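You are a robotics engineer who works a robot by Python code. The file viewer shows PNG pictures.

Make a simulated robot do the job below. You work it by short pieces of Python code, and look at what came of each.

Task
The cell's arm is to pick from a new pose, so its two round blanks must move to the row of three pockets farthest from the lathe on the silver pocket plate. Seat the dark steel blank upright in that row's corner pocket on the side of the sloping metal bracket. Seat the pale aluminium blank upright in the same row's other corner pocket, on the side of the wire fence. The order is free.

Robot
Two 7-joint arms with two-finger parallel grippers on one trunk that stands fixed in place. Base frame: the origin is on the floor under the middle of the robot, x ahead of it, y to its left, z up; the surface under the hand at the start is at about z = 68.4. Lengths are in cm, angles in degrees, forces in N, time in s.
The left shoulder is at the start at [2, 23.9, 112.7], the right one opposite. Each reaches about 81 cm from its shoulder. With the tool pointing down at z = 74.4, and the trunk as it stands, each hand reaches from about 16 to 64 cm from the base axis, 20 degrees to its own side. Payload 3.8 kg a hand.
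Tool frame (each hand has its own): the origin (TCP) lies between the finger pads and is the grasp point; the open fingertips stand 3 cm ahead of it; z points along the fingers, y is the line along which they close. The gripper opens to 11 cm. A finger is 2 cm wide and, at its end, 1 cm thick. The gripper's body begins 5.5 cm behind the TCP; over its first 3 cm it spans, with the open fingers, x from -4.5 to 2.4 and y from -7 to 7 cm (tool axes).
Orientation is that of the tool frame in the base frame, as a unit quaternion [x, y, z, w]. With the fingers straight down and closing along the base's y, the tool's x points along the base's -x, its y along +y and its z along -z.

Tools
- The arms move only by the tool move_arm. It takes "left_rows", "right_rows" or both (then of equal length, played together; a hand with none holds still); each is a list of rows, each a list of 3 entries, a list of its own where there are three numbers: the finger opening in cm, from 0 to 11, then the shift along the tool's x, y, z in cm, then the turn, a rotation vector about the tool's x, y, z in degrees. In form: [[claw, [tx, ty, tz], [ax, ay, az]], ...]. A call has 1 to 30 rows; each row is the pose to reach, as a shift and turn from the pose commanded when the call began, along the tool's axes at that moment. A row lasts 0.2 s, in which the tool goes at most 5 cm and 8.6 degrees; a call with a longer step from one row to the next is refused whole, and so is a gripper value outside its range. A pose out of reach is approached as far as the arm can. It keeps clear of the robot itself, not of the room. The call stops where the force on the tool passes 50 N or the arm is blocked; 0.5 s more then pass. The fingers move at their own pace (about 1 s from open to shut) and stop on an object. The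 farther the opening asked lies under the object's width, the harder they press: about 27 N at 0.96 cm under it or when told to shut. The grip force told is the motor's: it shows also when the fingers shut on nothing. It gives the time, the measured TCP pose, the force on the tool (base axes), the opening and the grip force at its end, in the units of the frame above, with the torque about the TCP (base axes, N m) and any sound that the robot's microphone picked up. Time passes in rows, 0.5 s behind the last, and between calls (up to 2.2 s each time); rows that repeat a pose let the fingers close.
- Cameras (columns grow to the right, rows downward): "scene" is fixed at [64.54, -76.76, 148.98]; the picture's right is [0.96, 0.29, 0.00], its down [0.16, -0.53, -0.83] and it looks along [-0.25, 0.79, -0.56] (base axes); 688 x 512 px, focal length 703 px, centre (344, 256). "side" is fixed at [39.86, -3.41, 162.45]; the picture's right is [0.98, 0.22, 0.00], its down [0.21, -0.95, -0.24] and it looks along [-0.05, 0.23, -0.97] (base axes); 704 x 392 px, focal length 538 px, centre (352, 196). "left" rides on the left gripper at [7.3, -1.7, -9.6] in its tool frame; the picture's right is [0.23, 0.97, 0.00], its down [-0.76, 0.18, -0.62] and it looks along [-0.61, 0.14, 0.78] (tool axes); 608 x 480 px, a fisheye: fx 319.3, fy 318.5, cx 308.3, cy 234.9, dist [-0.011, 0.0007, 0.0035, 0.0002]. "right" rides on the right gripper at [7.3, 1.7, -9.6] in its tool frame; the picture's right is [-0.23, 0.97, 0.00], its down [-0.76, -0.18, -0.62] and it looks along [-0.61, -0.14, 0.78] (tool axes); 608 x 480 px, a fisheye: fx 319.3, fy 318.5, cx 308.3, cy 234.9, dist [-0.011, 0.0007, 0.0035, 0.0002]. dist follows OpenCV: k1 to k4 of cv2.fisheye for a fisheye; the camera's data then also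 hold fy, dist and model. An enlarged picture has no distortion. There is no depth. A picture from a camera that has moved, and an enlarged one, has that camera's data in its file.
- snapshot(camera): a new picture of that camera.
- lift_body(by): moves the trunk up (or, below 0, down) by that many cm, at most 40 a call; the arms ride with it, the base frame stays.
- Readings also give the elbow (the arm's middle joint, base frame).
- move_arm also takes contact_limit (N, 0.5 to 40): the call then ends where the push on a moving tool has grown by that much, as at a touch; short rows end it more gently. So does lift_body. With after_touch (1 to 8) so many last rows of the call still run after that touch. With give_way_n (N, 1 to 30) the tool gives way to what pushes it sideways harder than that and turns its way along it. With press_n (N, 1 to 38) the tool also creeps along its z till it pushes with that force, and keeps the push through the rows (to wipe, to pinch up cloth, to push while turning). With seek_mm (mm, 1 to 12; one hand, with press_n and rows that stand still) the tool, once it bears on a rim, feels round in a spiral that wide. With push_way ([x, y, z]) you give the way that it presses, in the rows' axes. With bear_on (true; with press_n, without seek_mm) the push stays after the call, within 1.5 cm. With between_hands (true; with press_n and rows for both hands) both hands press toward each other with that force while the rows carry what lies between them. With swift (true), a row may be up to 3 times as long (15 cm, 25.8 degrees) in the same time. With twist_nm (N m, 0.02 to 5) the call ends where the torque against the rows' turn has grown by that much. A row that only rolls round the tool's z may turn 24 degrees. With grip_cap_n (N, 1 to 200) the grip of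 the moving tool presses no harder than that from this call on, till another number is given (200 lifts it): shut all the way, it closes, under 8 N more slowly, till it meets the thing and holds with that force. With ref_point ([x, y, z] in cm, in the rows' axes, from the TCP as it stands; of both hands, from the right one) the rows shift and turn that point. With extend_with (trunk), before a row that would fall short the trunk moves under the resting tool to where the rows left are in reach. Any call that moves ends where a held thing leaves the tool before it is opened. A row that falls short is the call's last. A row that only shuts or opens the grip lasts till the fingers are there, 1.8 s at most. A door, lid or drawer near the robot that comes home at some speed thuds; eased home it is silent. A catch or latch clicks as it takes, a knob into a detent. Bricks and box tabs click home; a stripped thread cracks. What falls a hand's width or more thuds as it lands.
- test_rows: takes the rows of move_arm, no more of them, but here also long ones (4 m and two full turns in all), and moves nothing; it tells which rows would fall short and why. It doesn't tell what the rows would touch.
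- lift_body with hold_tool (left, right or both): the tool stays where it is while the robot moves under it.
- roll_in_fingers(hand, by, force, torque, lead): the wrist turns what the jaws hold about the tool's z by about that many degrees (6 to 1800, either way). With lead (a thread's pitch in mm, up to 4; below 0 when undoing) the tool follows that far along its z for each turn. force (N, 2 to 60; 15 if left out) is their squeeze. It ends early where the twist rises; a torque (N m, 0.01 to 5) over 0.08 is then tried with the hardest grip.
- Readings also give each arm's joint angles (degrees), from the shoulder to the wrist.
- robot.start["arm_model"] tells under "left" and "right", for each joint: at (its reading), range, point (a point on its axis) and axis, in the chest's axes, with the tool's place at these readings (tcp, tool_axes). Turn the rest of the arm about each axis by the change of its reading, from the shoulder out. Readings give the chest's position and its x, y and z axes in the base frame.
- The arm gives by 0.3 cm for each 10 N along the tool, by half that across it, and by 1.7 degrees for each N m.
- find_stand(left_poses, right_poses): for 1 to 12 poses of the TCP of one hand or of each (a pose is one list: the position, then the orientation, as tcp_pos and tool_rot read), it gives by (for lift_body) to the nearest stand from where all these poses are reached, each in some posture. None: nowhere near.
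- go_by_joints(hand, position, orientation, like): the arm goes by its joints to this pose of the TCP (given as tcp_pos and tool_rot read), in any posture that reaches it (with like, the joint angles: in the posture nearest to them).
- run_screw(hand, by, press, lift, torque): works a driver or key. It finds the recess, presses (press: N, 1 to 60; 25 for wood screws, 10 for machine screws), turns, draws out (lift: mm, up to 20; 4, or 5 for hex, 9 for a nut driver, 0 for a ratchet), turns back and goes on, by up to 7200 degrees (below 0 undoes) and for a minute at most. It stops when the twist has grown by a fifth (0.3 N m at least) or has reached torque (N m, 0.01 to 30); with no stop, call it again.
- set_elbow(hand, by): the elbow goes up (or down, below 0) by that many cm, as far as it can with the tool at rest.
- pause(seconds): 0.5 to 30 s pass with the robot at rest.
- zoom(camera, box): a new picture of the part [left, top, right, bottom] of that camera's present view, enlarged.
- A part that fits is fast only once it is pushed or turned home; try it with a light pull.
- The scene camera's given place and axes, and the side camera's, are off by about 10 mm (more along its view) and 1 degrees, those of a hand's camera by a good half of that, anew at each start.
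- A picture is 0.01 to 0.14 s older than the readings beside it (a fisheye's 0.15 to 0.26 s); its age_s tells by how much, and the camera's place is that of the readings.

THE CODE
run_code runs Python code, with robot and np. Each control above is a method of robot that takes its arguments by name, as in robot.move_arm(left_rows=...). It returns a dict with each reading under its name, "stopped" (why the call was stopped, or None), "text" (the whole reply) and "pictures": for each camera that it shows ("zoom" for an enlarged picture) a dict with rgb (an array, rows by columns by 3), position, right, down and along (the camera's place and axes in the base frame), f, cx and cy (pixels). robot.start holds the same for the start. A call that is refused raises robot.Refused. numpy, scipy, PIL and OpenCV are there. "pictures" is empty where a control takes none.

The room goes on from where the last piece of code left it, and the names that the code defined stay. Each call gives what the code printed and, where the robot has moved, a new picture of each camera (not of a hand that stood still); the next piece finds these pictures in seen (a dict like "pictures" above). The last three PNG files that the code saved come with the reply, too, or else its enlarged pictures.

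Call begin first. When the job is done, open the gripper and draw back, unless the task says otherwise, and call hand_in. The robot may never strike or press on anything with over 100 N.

Request:
begin()

```text
The code runs in /workdir/runs/start0.
clock: 0.0
left_tcp_pos: [46.6, 23.95, 96.7]
left_tool_rot: [0.0, 1.0, -0.001, 0.0]
left_force: [0.5, -1.2, 0.1]
left_ft_torque: [0.01, 0.01, 0.02]
left_grip_width: 11.02
left_gripper_force: 0.1
left_joint angles: [75.0, 44.2, -64.0, 99.3, -98.5, 106.8, -128.6]
left_elbow: [26.52, 44.61, 107.44]
right_tcp_pos: [48.41, -5.24, 96.44]
right_tool_rot: [0.0, 1.0, -0.001, 0.0]
right_force: [0.2, -0.8, 0.5]
right_ft_torque: [0.01, -0.01, 0.03]
right_grip_width: 11.0
right_gripper_force: 0.0
right_joint angles: [88.9, 18.0, -83.6, 84.0, -91.7, 95.9, -114.0]
right_elbow: [33.52, -31.08, 112.43]
trunk travel left (down, up): [-22.4, 34.6]
chest position: [0.07, -0.07, 112.66]
chest axes: [[1.0, -0.0002, 0.0], [0.0002, 1.0, 0.0], [0.0, 0.0, 1.0]]
at 0 s; pictures: scene, right, left, side
```

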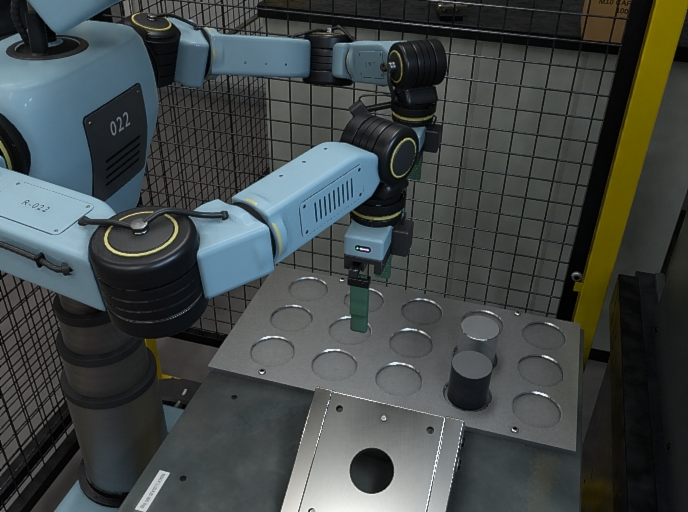

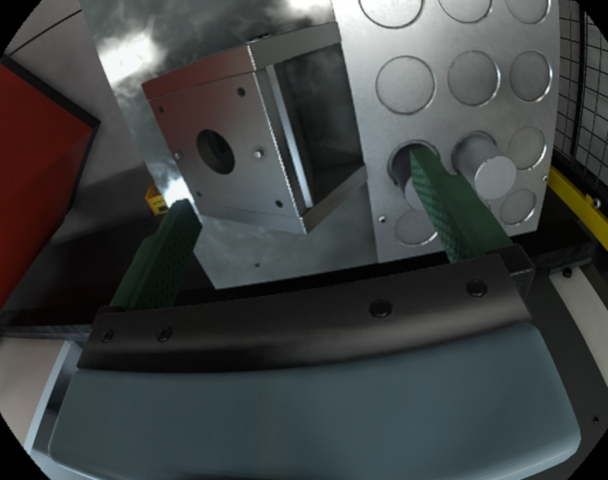

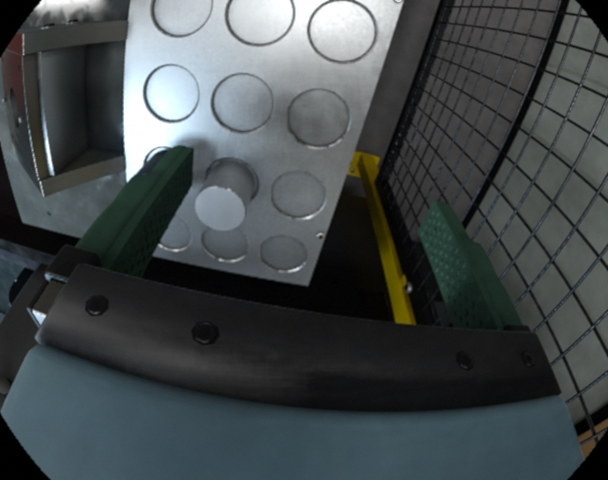

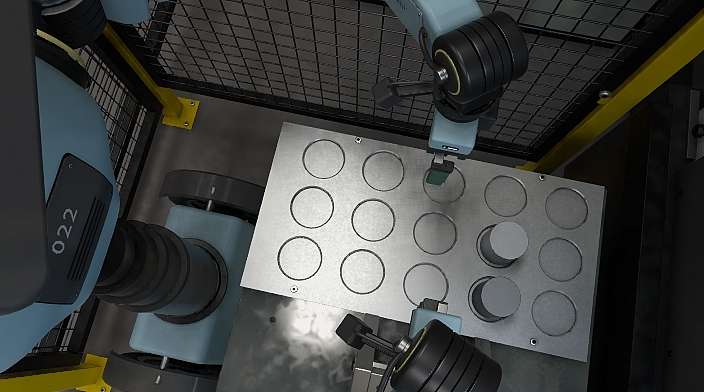

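```python
from PIL import Image
import cv2
print(robot.start.keys())
for k,p in robot.start['pictures'].items():
    print(k,{kk:(vv if kk!='rgb' else vv.shape) for kk,vv in p.items()})
a=robot.zoom(camera='side',box=[230,100,630,380])
b=robot.zoom(camera='scene',box=[400,270,600,450])
c=robot.zoom(camera='scene',box=[200,250,440,430])
for z in (a,b,c):
    p=z['pictures']['zoom'];print({kk:(vv if kk!='rgb' else vv.shape) for kk,vv in p.items()})
print(robot.start['arm_model'])
```

```text
dict_keys(['stopped', 'text', 'clock', 'left_tcp_pos', 'left_tool_rot', 'left_force', 'left_ft_torque', 'left_grip_width', 'left_gripper_force', 'left_joint angles', 'left_elbow', 'right_tcp_pos', 'right_tool_rot', 'right_force', 'right_ft_torque', 'right_grip_width', 'right_gripper_force', 'right_joint angles', 'right_elbow', 'trunk travel left (down, up)', 'chest position', 'chest axes', 'pictures', 'arm_model'])
scene {'position': array([ 64.54, -76.76, 148.98]), 'right': array([0.9556, 0.2947, 0.    ]), 'down': array([ 0.1635, -0.5303, -0.8319]), 'along': array([-0.2451,  0.7949, -0.555 ]), 'f': 703.4, 'cx': 344.0, 'cy': 256.0, 'age_s': 0.034, 'rgb': (512, 688, 3)}
right {'position': array([ 40.95,  -3.63, 105.99]), 'right': array([2.274e-01, 9.738e-01, 1.000e-04]), 'down': array([ 0.7612, -0.1778,  0.6237]), 'along': array([ 0.6074, -0.1417, -0.7816]), 'f': 319.3, 'cx': 308.3, 'cy': 234.9, 'fy': 318.5, 'dist': array([-0.011 ,  0.0007,  0.0035,  0.0002]), 'model': 'fisheye', 'age_s': 0.187, 'rgb': (480, 608, 3)}
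left {'position': array([ 39.39,  22.27, 106.13]), 'right': array([-2.262e-01,  9.741e-01,  5.000e-04]), 'down': array([0.7618, 0.1765, 0.6233]), 'along': array([ 0.6069,  0.1414, -0.782 ]), 'f': 319.3, 'cx': 308.3, 'cy': 234.9, 'fy': 318.5, 'dist': array([-0.011 ,  0.0007,  0.0035,  0.0002]), 'model': 'fisheye', 'age_s': 0.191, 'rgb': (480, 608, 3)}
side {'position': array([ 39.86,  -3.41, 162.45]), 'right': array([0.9765, 0.2154, 0.    ]), 'down': array([ 0.2092, -0.9483, -0.2388]), 'along': array([-0.0514,  0.2332, -0.9711]), 'f': 538.5, 'cx': 352.0, 'cy': 196.0, 'age_s': 0.03, 'rgb': (392, 704, 3)}
{'position': array([ 39.86,  -3.41, 162.45]), 'right': array([0.9765, 0.2154, 0.    ]), 'down': array([ 0.2092, -0.9483, -0.2388]), 'along': array([-0.0514,  0.2332, -0.9711]), 'f': 753.9, 'cx': 242.8, 'cy': 134.4, 'age_s': 0.03, 'rgb': (392, 704, 3)}
{'position': array([ 64.54, -76.76, 148.98]), 'right': array([0.9556, 0.2947, 0.    ]), 'down': array([ 0.1635, -0.5303, -0.8319]), 'along': array([-0.2451,  0.7949, -0.555 ]), 'f': 2000.7, 'cx': -99.7, 'cy': -39.8, 'age_s': 0.034, 'rgb': (512, 688, 3)}
{'position': array([ 64.54, -76.76, 148.98]), 'right': array([0.9556, 0.2947, 0.    ]), 'down': array([ 0.1635, -0.5303, -0.8319]), 'along': array([-0.2451,  0.7949, -0.555 ]), 'f': 2000.7, 'cx': 412.3, 'cy': 17.1, 'age_s': 0.034, 'rgb': (512, 688, 3)}
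{'left': {'at': [75.0, 44.17, -63.95, 99.29, -98.49, 106.78, -128.58], 'range': [[-66.0, 170.0], [-23.0, 147.0], [-147.0, 147.0], [2.0, 144.0], [-164.0, 164.0], [-115.0, 115.0], [-172.0, 172.0]], 'point': [[2.0, 16.98, 0.0], [2.0, 23.88, 0.0], [8.7, 30.62, -1.8], [26.46, 44.44, -5.21], [34.51, 39.04, -2.88], [46.6, 23.89, 2.96], [46.6, 23.89, -2.54]], 'axis': [[0.0, -1.0, 0.0], [0.2589, 0.0, 0.9659], [-0.6928, -0.6968, 0.1857], [0.063, -0.315, -0.947], [-0.5971, 0.7485, -0.2886], [0.7816, 0.6237, 0.0004], [-0.0003, -0.0003, 1.0]], 'slides': [False, False, False, False, False, False, False], 'tcp': [46.6, 23.9, -16.04], 'tool_axes': [[-1.0, -0.0001, -0.0003], [-0.0001, 1.0, 0.0003], [0.0003, 0.0003, -1.0]]}, 'right': {'at': [88.89, 17.96, -83.58, 84.03, -91.68, 95.94, -114.0], 'range': [[-66.0, 170.0], [-23.0, 147.0], [-147.0, 147.0], [2.0, 144.0], [-164.0, 164.0], [-115.0, 115.0], [-172.0, 172.0]], 'point': [[2.0, -16.98, 0.0], [2.0, -23.88, 0.0], [11.2, -26.86, -0.18], [33.58, -31.03, -0.28], [40.14, -23.58, 0.62], [48.36, -5.2, 2.71], [48.36, -5.2, -2.79]], 'axis': [[0.0, -1.0, 0.0], [-0.0193, 0.0, -0.9998], [0.9511, -0.3084, -0.0184], [-0.0153, -0.1064, 0.9942], [0.4059, 0.9081, 0.1034], [-0.913, 0.408, 0.0001], [-0.0001, 0.0001, -1.0]], 'slides': [False, False, False, False, False, False, False], 'tcp': [48.35, -5.2, -16.29], 'tool_axes': [[-1.0, 0.0014, 0.0001], [0.0014, 1.0, 0.0001], [-0.0001, 0.0001, -1.0]]}}
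at 0 s; pictures: 002_zoom.png, 003_zoom.png, 004_zoom.png
```

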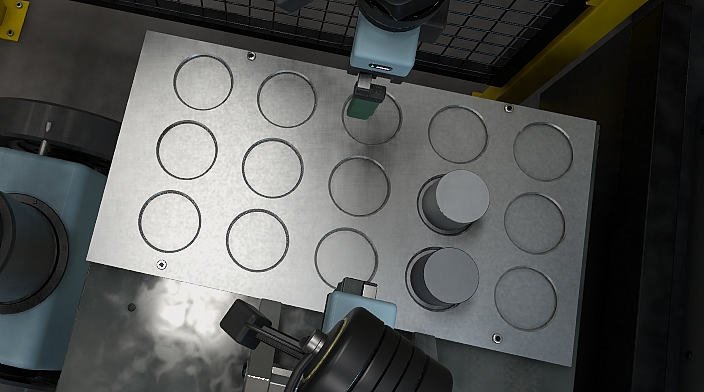

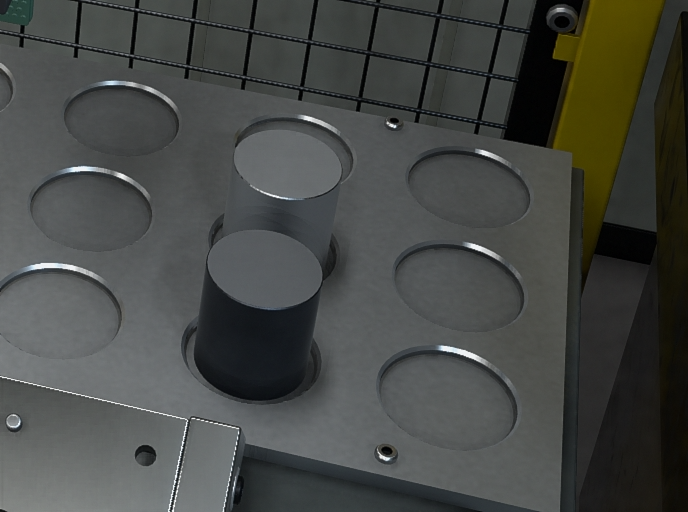

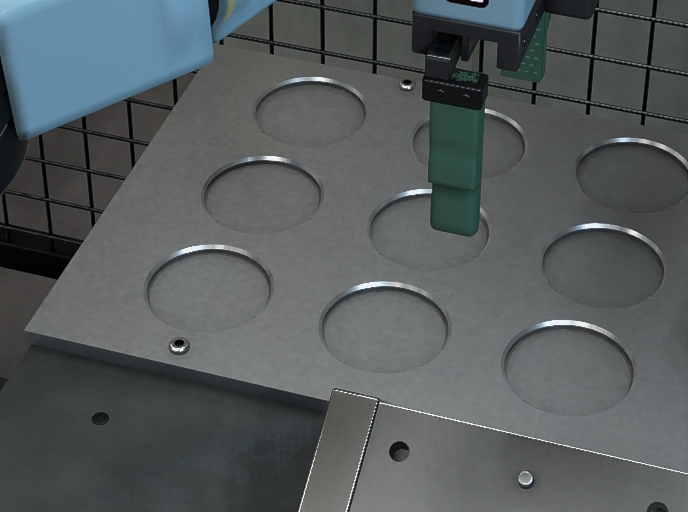

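```python
from scipy.spatial.transform import Rotation as Rot
from scipy.optimize import least_squares
def ray(p,uv):
    uv=np.atleast_2d(np.array(uv,float))
    if p.get('model')=='fisheye':
        K=np.array([[p['f'],0,p['cx']],[0,p['fy'],p['cy']],[0,0,1]])
        xy=cv2.fisheye.undistortPoints(uv.reshape(-1,1,2),K,np.array(p['dist'],float)).reshape(-1,2)
    else:
        xy=(uv-[p['cx'],p['cy']])/p['f']
    d=xy[:,:1]*p['right']+xy[:,1:]*p['down']+p['along']
    return d/np.linalg.norm(d,axis=1,keepdims=True)
def onz(p,uv,z):
    d=ray(p,uv);o=np.array(p['position'])
    return o+d*((z-o[2])/d[:,2:3])
def proj(p,X):
    X=np.atleast_2d(np.array(X,float))-p['position']
    c=np.stack([X@p['right'],X@p['down'],X@p['along']],1)
    if p.get('model')=='fisheye':
        r=np.hypot(c[:,0],c[:,1]);th=np.arctan2(r,c[:,2]);k=p['dist']
        td=th*(1+k[0]*th**2+k[1]*th**4+k[2]*th**6+k[3]*th**8)
        return np.stack([p['cx']+p['f']*td*c[:,0]/r,p['cy']+p['fy']*td*c[:,1]/r],1)
    return np.stack([p['cx']+p['f']*c[:,0]/c[:,2],p['cy']+p['f']*c[:,1]/c[:,2]],1)
def tri(obs):
    A=np.zeros((3,3));b=np.zeros(3)
    for p,uv in obs:
        d=ray(p,uv)[0];M=np.eye(3)-np.outer(d,d);A+=M;b+=M@p['position']
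    X=np.linalg.solve(A,b)
    return X,[float(np.linalg.norm(np.cross(ray(p,uv)[0],X-p['position']))) for p,uv in obs]
S=robot.start['pictures']
np.set_printoptions(precision=2,suppress=True,linewidth=150)
sd=[(323,158),(383,171),(444,183),(505,195),(566,208),(312,207),(373,219),(434,233),(496,246),(560,259),(300,258),(362,271),(425,285),(489,298),(554,312)]
sc=[(308,288),(364,299),(422,311),(481,322),(543,335),(291,318),(350,330),(410,342),(473,356),(540,369),(272,350),(334,363),(398,379),(468,393),(537,409)]
for u,v in zip(sd,sc): print(tri([(S['side'],u),(S['scene'],v)]))
za,zb=a['pictures']['zoom'],b['pictures']['zoom']
print('alu',tri([(za,(462,196)),(zb,(287,163))]))
print('steel',tri([(za,(451,275)),(zb,(264,268))]))
print('alu hand',tri([(S['left'],(220,208)),(S['right'],(494,177))]))
for uv,vv in [((172,93),(405,85)),((242,102),(474,77)),((319,118),(530,76)),((299,194),(527,148))]:
    print(tri([(S['left'],uv),(S['right'],vv)]))
```

```text
(array([27.38, 24.16, 70.08]), [1.043202911159484, 1.043202911159474])
(array([38.41, 24.08, 70.09]), [1.0418873434058598, 1.0418873434058427])
(array([49.39, 24.3 , 69.76]), [1.1181145668143366, 1.1181145668143375])
(array([60.18, 24.38, 69.84]), [1.2320945194165327, 1.2320945194165176])
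(array([71.03, 24.42, 69.6 ]), [1.2637945184377912, 1.2637945184377914])
(array([27.48, 14.98, 69.87]), [1.0979322482589207, 1.0979322482589218])
(array([38.42, 15.22, 69.68]), [1.091611541887828, 1.0916115418878312])
(array([49.25, 15.01, 69.94]), [1.1250724262012597, 1.1250724262012524])
(array([60.11, 15.13, 69.63]), [1.1853743082650836, 1.1853743082650814])
(array([71.13, 15.25, 69.7 ]), [1.227141158473865, 1.2271411584738572])
(array([27.57,  5.75, 70.05]), [1.1044093827671204, 1.1044093827671244])
(array([38.46,  5.89, 70.03]), [1.0829211818738806, 1.0829211818738858])
(array([49.37,  5.91, 69.61]), [1.159029987275369, 1.1590299872753689])
(array([60.5 ,  6.17, 69.54]), [1.0142655507107814, 1.0142655507107752])
(array([71.36,  6.19, 69.44]), [1.2206066037929786, 1.2206066037929948])
alu (array([60.55, 15.28, 75.85]), [1.1464506384593067, 1.1464506384593143])
steel (array([60.65,  6.09, 75.81]), [1.1769036749660995, 1.176903674966108])
alu hand (array([63.  , 16.29, 73.01]), [0.28536487961536067, 0.28536487961537244])
(array([51.2 ,  6.61, 65.94]), [0.07720996256804273, 0.077209962568038])
(array([50.98, 16.39, 66.37]), [0.13540353066952815, 0.13540353066953986])
(array([51.35, 26.52, 65.61]), [0.1457096900049708, 0.14570969000497075])
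(array([62.99, 26.41, 66.17]), [0.2292501586636516, 0.229250158663664])
at 0 s; pictures: none, as the robot has not moved
```

```python
last={k:v for k,v in robot.start.items() if k not in('pictures','arm_model','text')}
def upd(r):
    for k,v in r.items():
        if k not in('pictures','text'): last[k]=v
    return r
def pose(h): return np.array(last[h+'_tcp_pos'],float),Rot.from_quat(last[h+'_tool_rot'])
DOWN=Rot.from_quat([0,1,0,0])
def ori(yaw=0,pitch=0,roll=0):
    # yaw about base z; pitch>0 leans fingers toward +x; roll>0 leans fingers toward +y
    return Rot.from_euler('x',roll,degrees=True)*Rot.from_euler('y',-pitch,degrees=True)*Rot.from_euler('z',yaw,degrees=True)*DOWN
grip={'left':11,'right':11}
def rows_to(h,P,R=None,g=None,step=3.0,astep=6.0,hold=0):
    p0,R0=pose(h)
    if R is None: R=R0
    if g is None: g=grip[h]
    t=R0.inv().apply(np.array(P,float)-p0); rv=(R0.inv()*R).as_rotvec(degrees=True)
    n=int(max(1,np.ceil(np.linalg.norm(t)/step),np.ceil(np.linalg.norm(rv)/astep)))
    rows=[[float(g),(t*i/n).tolist(),(rv*i/n).tolist()] for i in range(1,n+1)]
    return rows+[rows[-1]]*hold
def rep(h,r):
    p,R=pose(h)
    print(h,'t',r.get('clock'),'pos',p,'z',R.apply([0,0,1]).round(3).tolist(),'y',R.apply([0,1,0]).round(3).tolist(),'F',last[h+'_force'],'T',last[h+'_ft_torque'],'w',last[h+'_grip_width'],'gf',last[h+'_gripper_force'],'stopped',r.get('stopped'))
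def goto(h,P,R=None,g=None,step=3.0,astep=6.0,hold=0,**kw):
    rows=rows_to(h,P,R,g,step,astep,hold)
    if g is not None: grip[h]=g
    r=upd(robot.move_arm(**{h+'_rows':rows},**kw)); rep(h,r); return r
def test(h,P,R=None):
    r=robot.test_rows(**{h+'_rows':rows_to(h,P,R,step=5,astep=8)}); print(r['text']); return r
test('right',[45,-20,110],ori(0,50))
print(robot.find_stand(left_poses=[[61,6,73]+list(ori(90).as_quat()),[61,6,85]+list(ori(90).as_quat()),[27.5,6,73]+list(ori(90).as_quat())])['text'])
print(robot.find_stand(left_poses=[[61,6,73]+list(ori(-90).as_quat()),[61,6,85]+list(ori(-90).as_quat()),[27.5,6,73]+list(ori(-90).as_quat())])['text'])
print(robot.find_stand(left_poses=[[62.5,6,73]+list(ori(90).as_quat())])['text'])
```

```text
every row is in reach
by: None
by: None
by: None
at 0 s; pictures: scene, side
```

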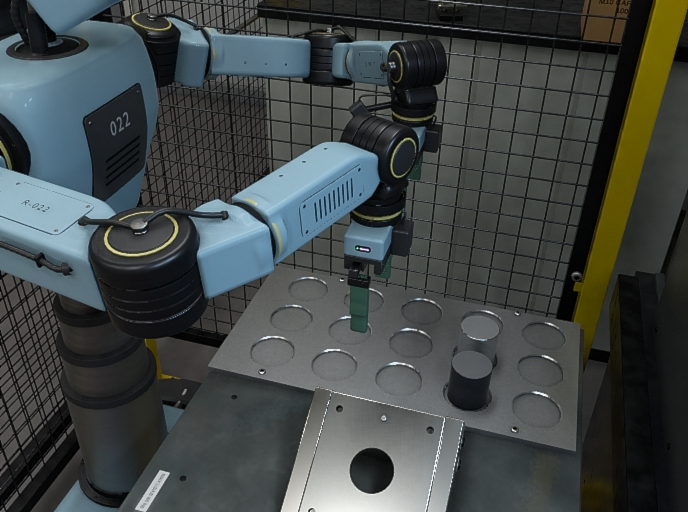

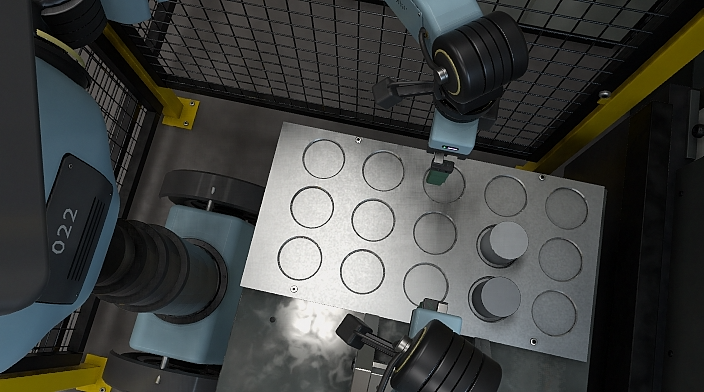

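```python
r=goto('right',[45,-20,110],ori(0,50))
```

```text
right t 2.3 pos [ 44.8  -19.88 109.85] z [0.768, -0.002, -0.641] y [0.004, 1.0, 0.002] F [-0.4, -0.6, 0.3] T [0.05, -0.03, -0.01] w 11.0 gf 0.0 stopped None
at 2 s; pictures: scene, right, side
```

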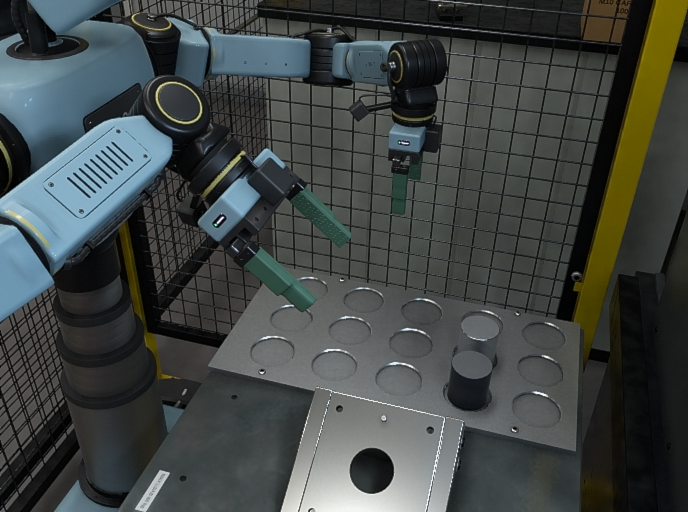

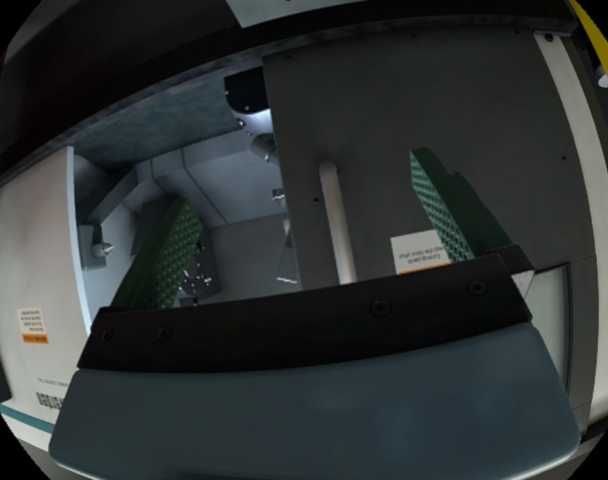

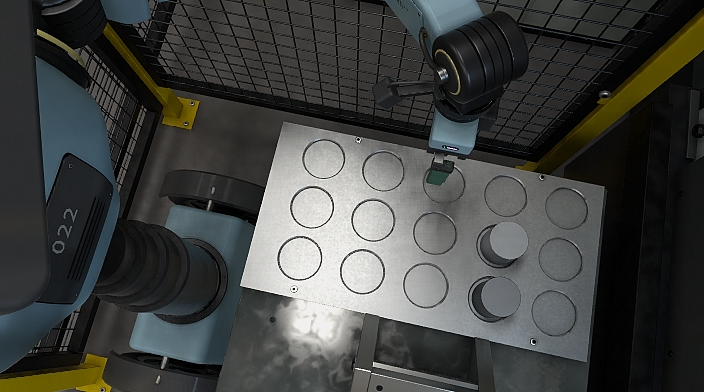

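```python
views=[]
def addview(r=None,h='left'):
    s=robot.snapshot(camera=h); upd(s); p=s['pictures'][h]
    P,R=pose(h); views.append(dict(p=p,P=P,R=R,h=h)); return p
print('bolt',tri([(S['side'],(604,95)),(S['scene'],(577,277))]))
print('foot',onz(S['side'],[(180,110),(535,168),(170,95),(300,115),(480,148)],0))
print('foot z10',onz(S['side'],[(200,90),(300,110),(480,148)],15))
print('scene foot',onz(S['scene'],[(175,388)],0))
addview()
r=goto('left',[47,15,94],ori(0,0)); print(last['left_elbow']); robot.pause(seconds=0.5); addview()
r=goto('left',[50,14,92],ori(0,-20)); print(last['left_elbow']) if False else None
```

```text
bolt (array([76.5 , 48.96, 66.59]), [1.2222586568841773, 1.2222586568841982])
foot [[-29.22  51.59   0.  ]
 [ 85.54  56.87   0.  ]
 [-33.91  55.91   0.  ]
 [  9.09  58.26   0.  ]
 [ 67.58  59.69   0.  ]]
foot z10 [[-18.89  53.88  15.  ]
 [ 11.55  54.09  15.  ]
 [ 65.02  53.86  15.  ]]
scene foot [[-28.48  54.09   0.  ]]
left t 3.6 pos [47.06 14.85 93.86] z [0.0, 0.0, -1.0] y [0.0, 1.0, 0.0] F [0.5, -0.6, -1.0] T [-0.01, 0.0, 0.03] w 11.02 gf 0.0 stopped None
[30.17, 39.16, 107.9]
left t 5.4 pos [49.91 14.03 91.99] z [-0.347, 0.0, -0.938] y [0.0, 1.0, 0.0] F [-0.2, 0.1, -0.2] T [0.01, 0.02, 0.01] w 11.02 gf 0.1 stopped None
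at 5 s; pictures: scene, left, side
```

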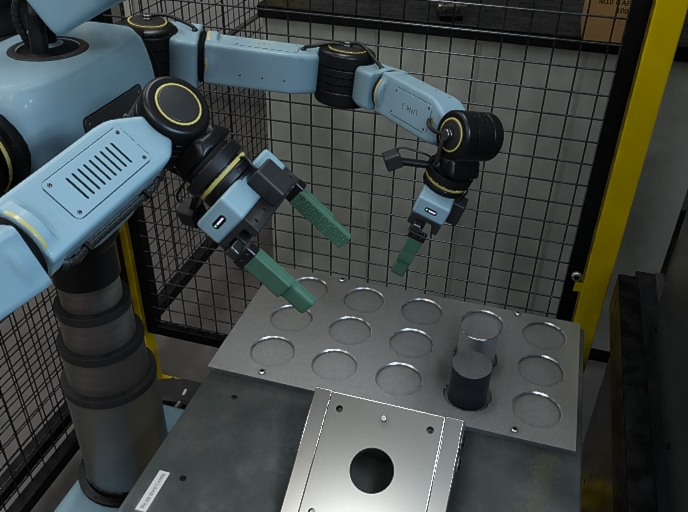

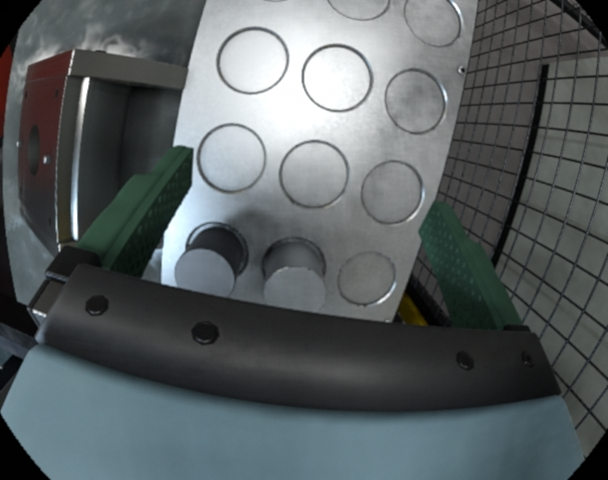

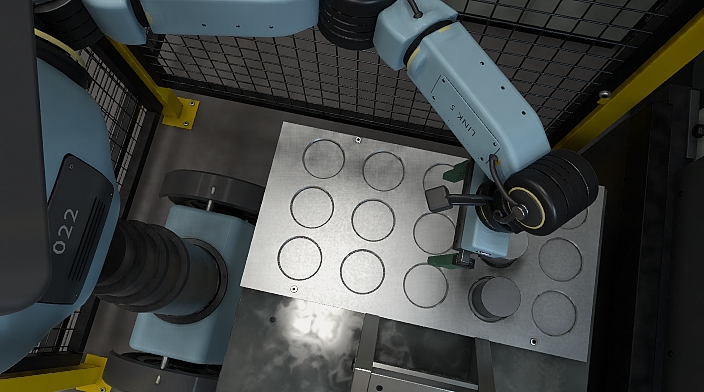

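```python
robot.pause(seconds=0.5); addview(); print(last['left_elbow'],last['left_joint angles'])
for P,R in [([46,14,88],ori(45,0)),([45,15,88],ori(90,0))]:
    test('left',P,R)
    r=goto('left',P,R); robot.pause(seconds=0.5); addview(); print(last['left_elbow'],last['left_joint angles'])
Image.fromarray(np.hstack([v['p']['rgb'] for v in views[-2:]])).save('v.png')
```

```text
[32.92, 32.58, 109.35] [83.5, 20.6, -83.0, 64.8, -83.1, 106.2, -134.0]
every row is in reach
left t 8.2 pos [46.01 14.04 88.15] z [0.003, -0.001, -1.0] y [-0.707, 0.707, -0.003] F [0.4, -1.6, -0.9] T [-0.01, -0.02, 0.02] w 11.02 gf 0.1 stopped None
[29.67, 39.31, 108.01] [80.1, 33.9, -86.3, 97.4, -98.6, 89.1, -71.7]
every row is in reach
left t 10.6 pos [45.08 15.16 87.95] z [0.003, 0.003, -1.0] y [-1.0, -0.001, -0.003] F [-0.7, 0.3, 0.1] T [0.01, 0.02, -0.01] w 11.02 gf 0.1 stopped None
[29.08, 40.74, 107.11] [77.9, 36.0, -84.0, 100.4, -100.1, 90.6, -26.2]
at 11 s; pictures: scene, left, side, v.png
```

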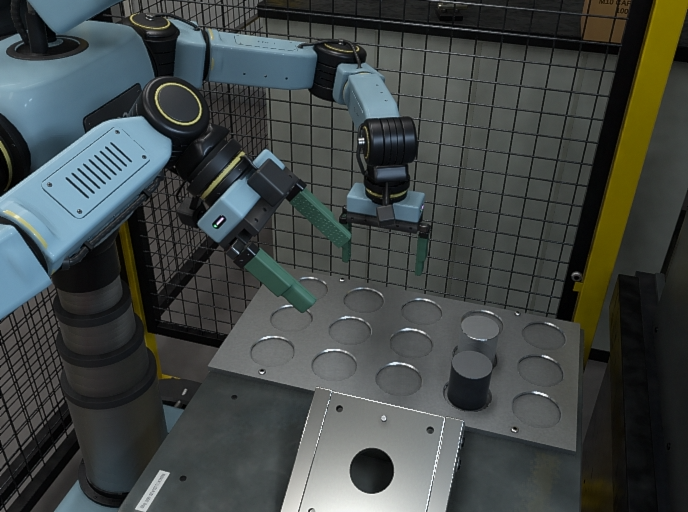

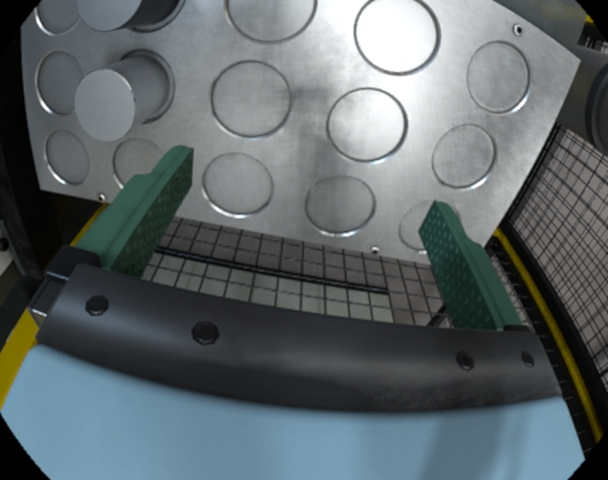

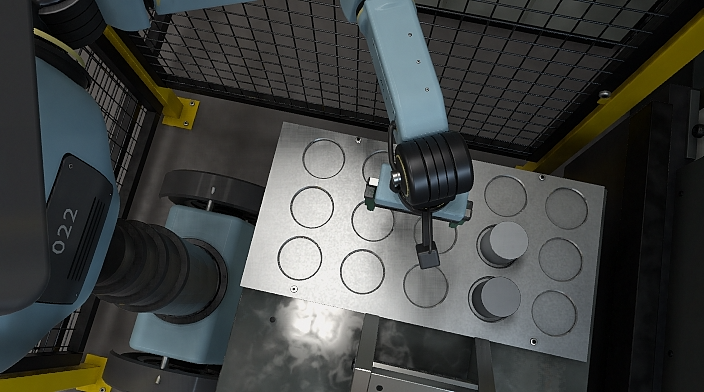

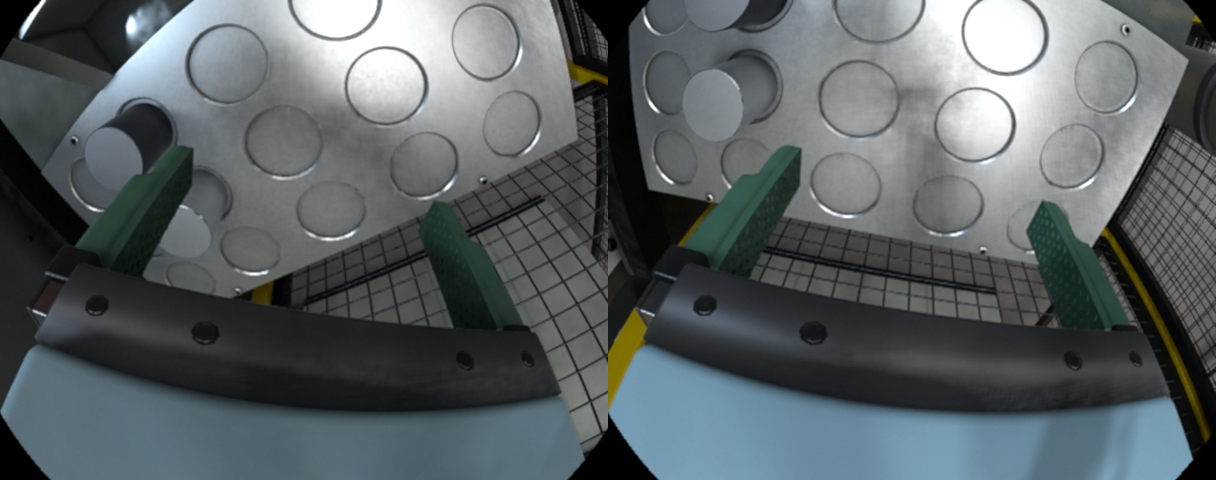

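```python
for P,R in [([45,13,86],ori(135,0)),([44,14,88],ori(180,0)),([48,14,86],ori(180,15))]:
    test('left',P,R)
    r=goto('left',P,R); robot.pause(seconds=0.5); addview(); print(last['left_elbow'],last['left_joint angles'])
Image.fromarray(np.hstack([v['p']['rgb'] for v in views[-3:-1]])).save('v.png')
```

```text
every row is in reach
left t 13.2 pos [45.   12.81 86.09] z [-0.002, 0.005, -1.0] y [-0.711, -0.704, -0.002] F [-0.5, 0.0, 0.4] T [0.02, -0.03, 0.02] w 11.02 gf 0.0 stopped None
[29.85, 38.42, 105.28] [74.1, 32.1, -82.3, 98.2, -103.4, 91.3, 19.7]
every row is in reach
left t 15.6 pos [43.87 14.01 87.95] z [0.006, -0.006, -1.0] y [-0.0, -1.0, 0.006] F [-0.2, -0.1, 0.0] T [-0.02, 0.01, 0.0] w 11.02 gf 0.1 stopped None
[28.97, 39.91, 104.86] [72.6, 35.0, -77.5, 102.8, -103.6, 94.9, 65.7]
every row is in reach
left t 17.2 pos [48.04 13.87 86.07] z [0.258, 0.004, -0.966] y [0.004, -1.0, -0.003] F [-0.3, -0.2, 0.2] T [0.02, -0.01, -0.02] w 11.02 gf 0.1 stopped None
[28.79, 40.19, 104.39] [72.2, 35.4, -81.7, 103.6, -118.3, 85.7, 67.5]
at 18 s; pictures: scene, left, side, v.png
```

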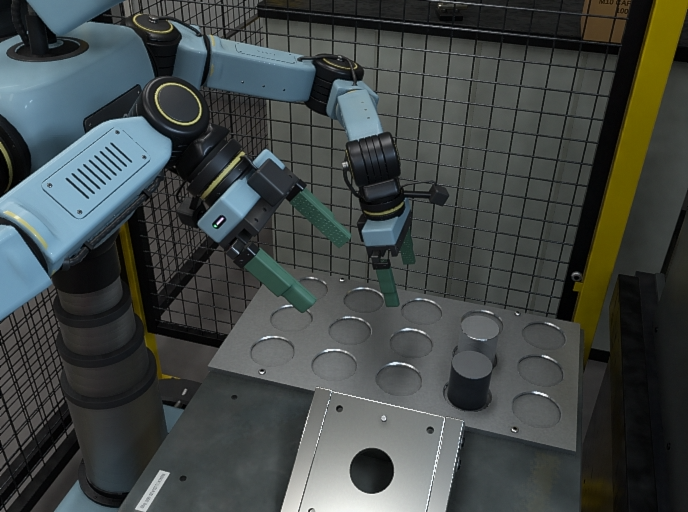

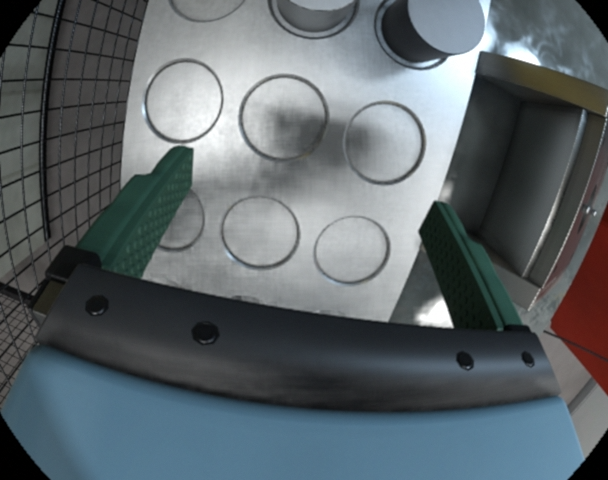

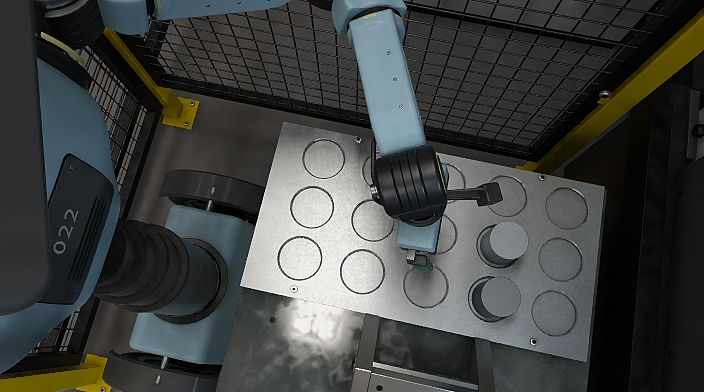

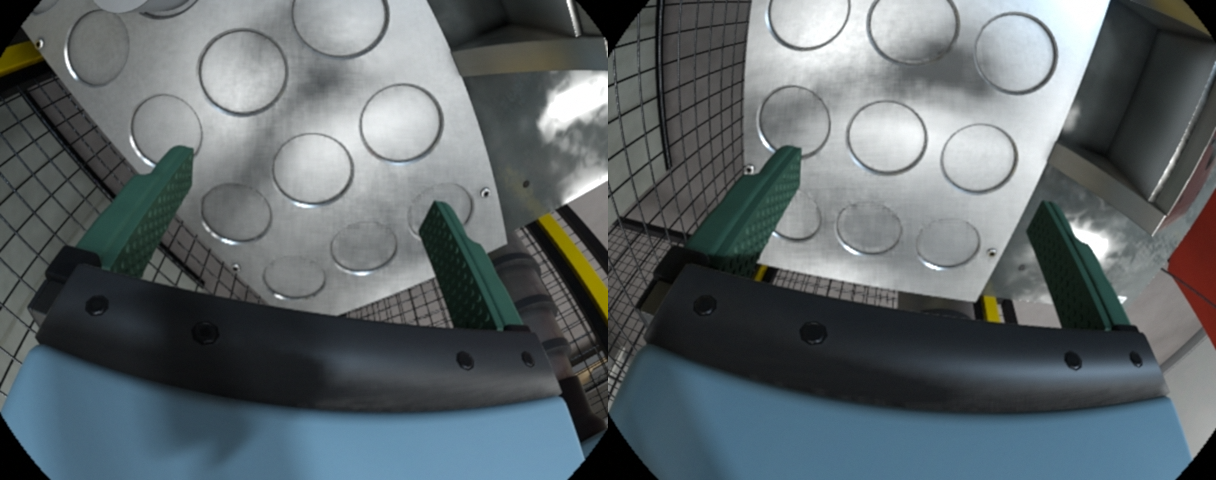

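```python
obs={0:{(2,0):(172,93),(2,1):(242,102),(2,2):(319,118),(3,2):(299,194),(1,2):(342,31),(4,1):(224,244),(4,2):(284,253)},
2:{(1,0):(252,60),(1,1):(337,77),(1,2):(416,100),(2,0):(232,157),(2,1):(314,174),(2,2):(392,192),(3,2):(367,278)},
3:{(2,0):(228,63),(2,1):(283,141),(2,2):(331,210),(1,1):(386,85),(1,2):(424,164),(0,1):(486,41),(0,2):(511,123),(3,2):(250,250)},
4:{(2,1):(251,98),(1,0):(397,33),(1,1):(367,124),(0,0):(498,77),(0,1):(464,156),(2,2):(238,184),(1,2):(340,204),(4,2):(67,157)},
5:{(2,1):(243,72),(1,0):(401,122),(1,1):(313,168),(1,2):(236,212),(0,1):(363,247),(0,2):(294,276),(3,2):(97,47)},
6:{(1,0):(372,158),(1,1):(279,137),(1,2):(186,121),(2,0):(408,53),(0,0):(340,244),(0,1):(261,228)},
7:{(2,0):(384,142),(2,1):(283,117),(2,2):(183,100),(1,0):(352,249),(1,1):(260,231)}}
def corr(p,c):
    M=np.stack([p['right'],p['down'],p['along']],1)
    U,_,Vt=np.linalg.svd(M);M=U@Vt
    q=dict(p);q['position']=np.array(p['position'])+M@c[:3]
    M2=M@Rot.from_rotvec(c[3:6],degrees=True).as_matrix()
    q['right'],q['down'],q['along']=M2.T
    return q
def pocket(g,i,j):
    a=np.radians(g[3]);u=(i-2)*g[4];v=(j-1)*g[5]
    return np.array([g[0]+u*np.cos(a)-v*np.sin(a),g[1]+u*np.sin(a)+v*np.cos(a),g[2]])
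def res(x):
    out=[]
    for k,o in obs.items():
        q=corr(views[k]['p'],x[:6])
        for ij,uv in o.items(): out+=list(proj(q,pocket(x[6:],*ij))[0]-uv)
    return np.array(out+list(x[:6]/1.0))
s=least_squares(res,np.r_[np.zeros(6),49.4,15,68.4,0,11,9.2]);print(s.x,np.sqrt(np.mean(s.fun**2)))
C=s.x[:6];G=s.x[6:]
for k,v in enumerate(views):
    p=v['p'];print(k,v['R'].inv().apply(p['position']-v['P']),v['R'].inv().apply(p['along']).round(4).tolist())
def ortho(q,z,x0,x1,y0,y1,s=20):
    xs=np.arange(x0,x1,1/s);ys=np.arange(y1,y0,-1/s);X,Y=np.meshgrid(xs,ys)
    uv=proj(q,np.stack([X.ravel(),Y.ravel(),np.full(X.size,z)],1)).astype(np.float32)
    return cv2.remap(q['rgb'],uv[:,0].reshape(X.shape),uv[:,1].reshape(X.shape),cv2.INTER_CUBIC)
ims=[]
for k in (1,3,4,5):
    im=ortho(corr(views[k]['p'],C),G[2],20,78,0,32,12)
    for i in range(5):
        for j in range(3):
            c=pocket(G,i,j);cv2.circle(im,(int((c[0]-20)*12*16),int((32-c[1])*12*16)),int(3.9*12*16),(255,0,0),1,cv2.LINE_AA,4)
    ims.append(im)
Image.fromarray(np.vstack([np.hstack(ims[:2]),np.hstack(ims[2:])])).save('o.png')
```

```text
[-0.19  0.59  0.22  0.7  -0.56  0.04 50.77 16.29 68.59 -0.58 11.15  9.35] 0.9303383872341762
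0 [ 7.2  -1.69 -9.43] [-0.6066, 0.1426, 0.7821]
1 [ 7.33 -1.72 -9.71] [-0.6076, 0.1418, 0.7815]
2 [ 7.22 -1.6  -9.55] [-0.607, 0.144, 0.7815]
3 [ 7.26 -1.7  -9.44] [-0.6084, 0.1404, 0.7812]
4 [ 7.29 -1.64 -9.63] [-0.6067, 0.1392, 0.7827]
5 [ 7.28 -1.74 -9.51] [-0.6061, 0.1422, 0.7826]
6 [ 7.37 -1.7  -9.48] [-0.6077, 0.1387, 0.782]
7 [ 7.07 -1.9  -9.33] [-0.6082, 0.1429, 0.7809]
at 18 s; pictures: o.png
```

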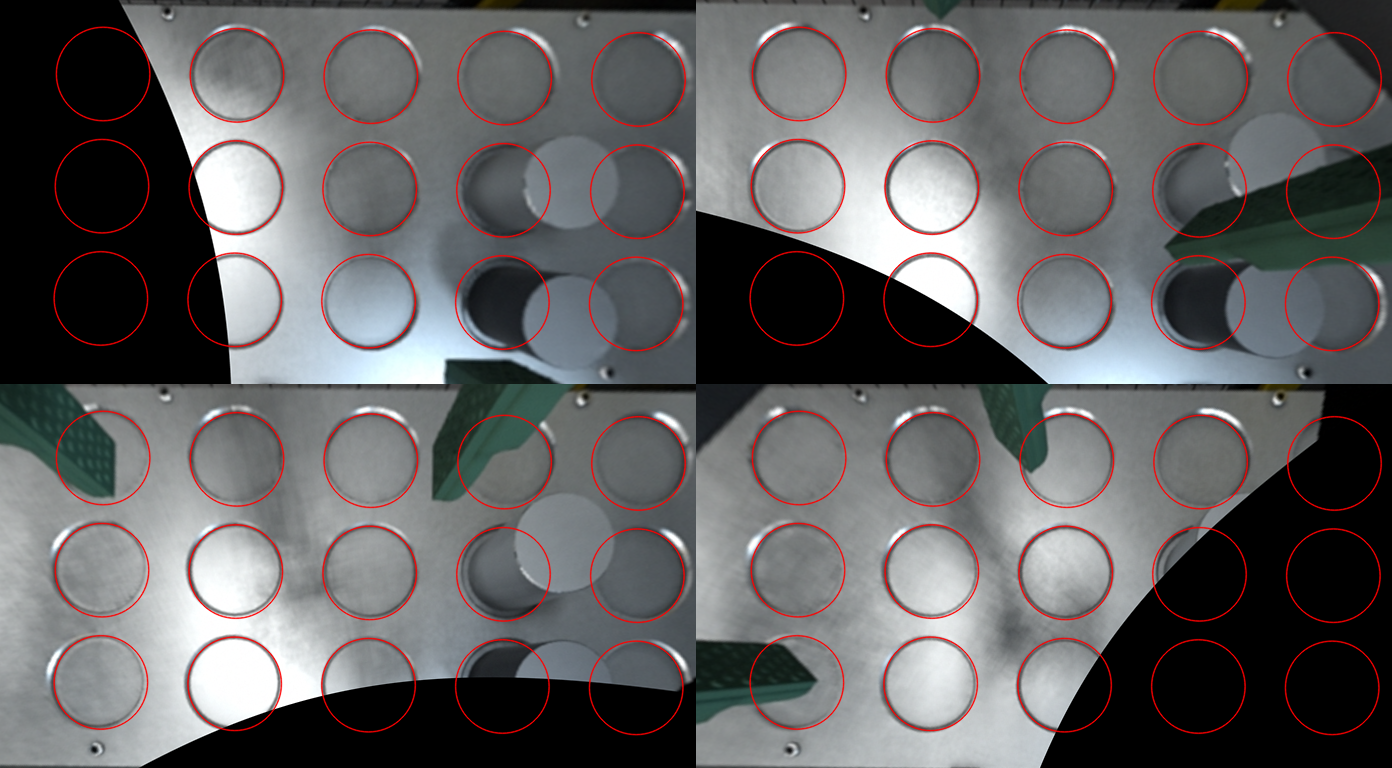

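```python
r=robot.pause(seconds=0.5);print(r['text']);upd(r)
r=robot.pause(seconds=0.5);print(r['left_tcp_pos'],r['left_tool_rot'])
for i in (0,3):
    for j in range(3): print(i,j,pocket(G,i,j))
ims=[]
for k in (0,1,2,3,4,7):
    im=ortho(corr(views[k]['p'],C),75,55,69,1,22,25)
    for j in range(2):
        c=pocket(G,3,j);cv2.circle(im,(int((c[0]-55)*25*16),int((22-c[1])*25*16)),int(3.1*25*16),(255,0,0),1,cv2.LINE_AA,4)
    ims.append(im)
Image.fromarray(np.vstack([np.hstack(ims[:3]),np.hstack(ims[3:])])).save('o.png')
```

```text
clock: 18.2
left_tcp_pos: [48.03, 13.91, 86.04]
left_tool_rot: [0.992, 0.002, 0.13, -0.001]
left_force: [-0.3, 0.4, 0.0]
left_mean force: [0.28, 0.06, 0.05]
left_ft_torque: [0.0, -0.01, -0.02]
left_grip_width: 11.02
left_gripper_force: 0.0
left_joint angles: [72.2, 35.5, -81.6, 103.6, -118.3, 85.7, 67.5]
left_elbow: [28.76, 40.36, 104.69]
right_tcp_pos: [44.99, -19.9, 109.86]
right_tool_rot: [0.002, 0.906, 0.001, 0.424]
right_force: [0.1, -0.2, 0.2]
right_mean force: [0.44, 0.69, -0.56]
right_ft_torque: [-0.02, 0.01, -0.01]
right_grip_width: 11.0
right_gripper_force: 0.1
right_joint angles: [99.6, 54.5, -79.9, 133.3, -122.7, 88.6, -102.7]
right_elbow: [22.74, -48.25, 116.53]
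trunk travel left (down, up): [-22.4, 34.6]
chest position: [0.02, -0.02, 112.54]
chest axes: [[1.0, 0.0, 0.0], [0.0, 1.0, 0.0], [0.0, 0.0, 1.0]]
[48.04, 13.91, 86.05] [0.992, 0.002, 0.13, -0.001]
0 0 [28.37  7.17 68.59]
0 1 [28.46 16.52 68.59]
0 2 [28.56 25.87 68.59]
3 0 [61.83  6.83 68.59]
3 1 [61.92 16.18 68.59]
3 2 [62.02 25.53 68.59]
at 19 s; pictures: scene, side, o.png
```

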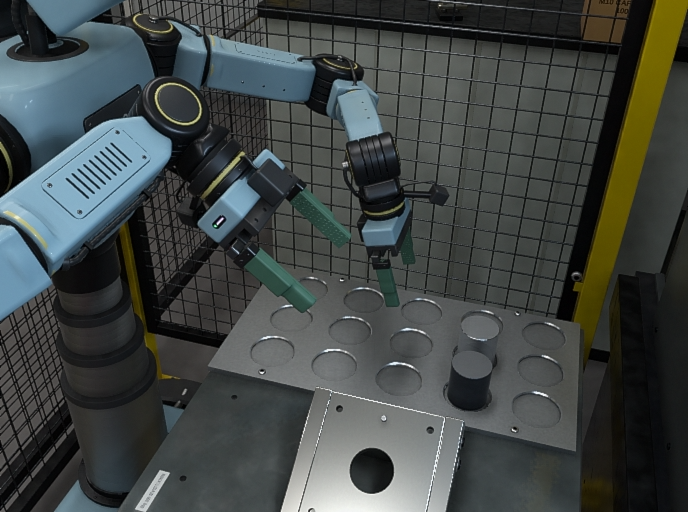

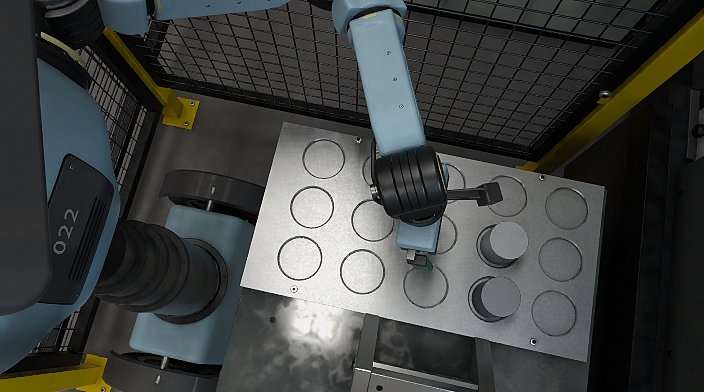

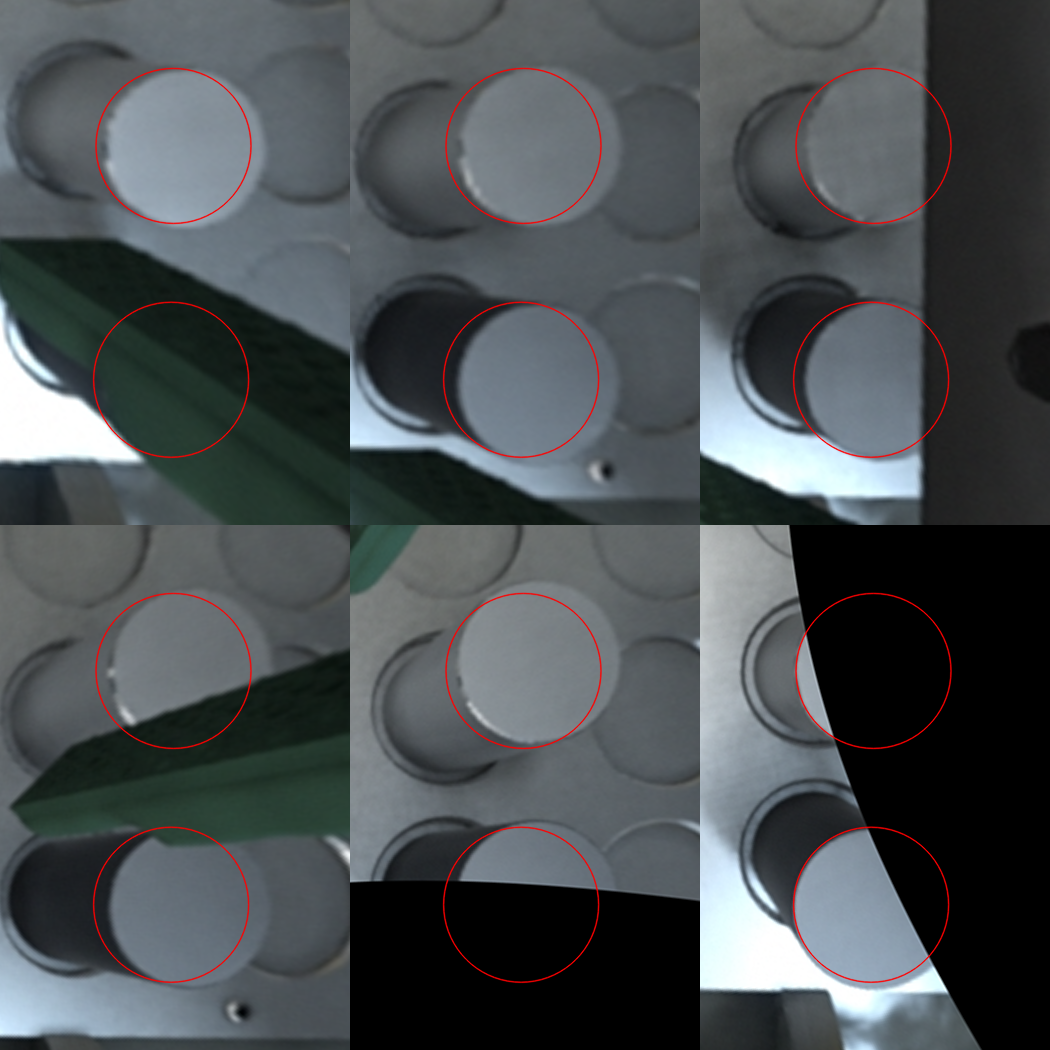

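```python
ims=[]
for k in (0,1,2,3,4,7):
    im=ortho(corr(views[k]['p'],C),75.9,55,69,1,22,25)
    for j in range(2):
        c=pocket(G,3,j);cv2.circle(im,(int((c[0]-55)*25*16),int((22-c[1])*25*16)),int(3.1*25*16),(255,0,0),1,cv2.LINE_AA,4)
    ims.append(im)
Image.fromarray(np.vstack([np.hstack(ims[:3]),np.hstack(ims[3:])])).save('o.png')
def lean(yaw,ln):
    # hand yawed about vertical, then fingers lean by ln in the pad plane (toward the yawed +x)
    return Rot.from_euler('z',yaw,degrees=True)*Rot.from_euler('y',-ln,degrees=True)*DOWN
for yaw,ln in [(0,10),(-30,15),(-30,20),(-30,25),(-45,25),(-15,25)]:
    q=lean(yaw,ln).as_quat().tolist()
    print(yaw,ln,robot.find_stand(left_poses=[[61.9,6.8,74]+q,[61.9,6.8,85]+q])['text'],robot.find_stand(left_poses=[[61.9,16.2,74]+q,[61.9,16.2,85]+q])['text'])
```

```text
0 10 by: None by: -10.0
-30 15 by: -10.0 by: -10.0
-30 20 by: -10.0 by: -10.0
-30 25 by: -10.0 by: -10.0
-45 25 by: -10.0 by: -10.0
-15 25 by: -10.0 by: -10.0
at 19 s; pictures: scene, side, o.png
```

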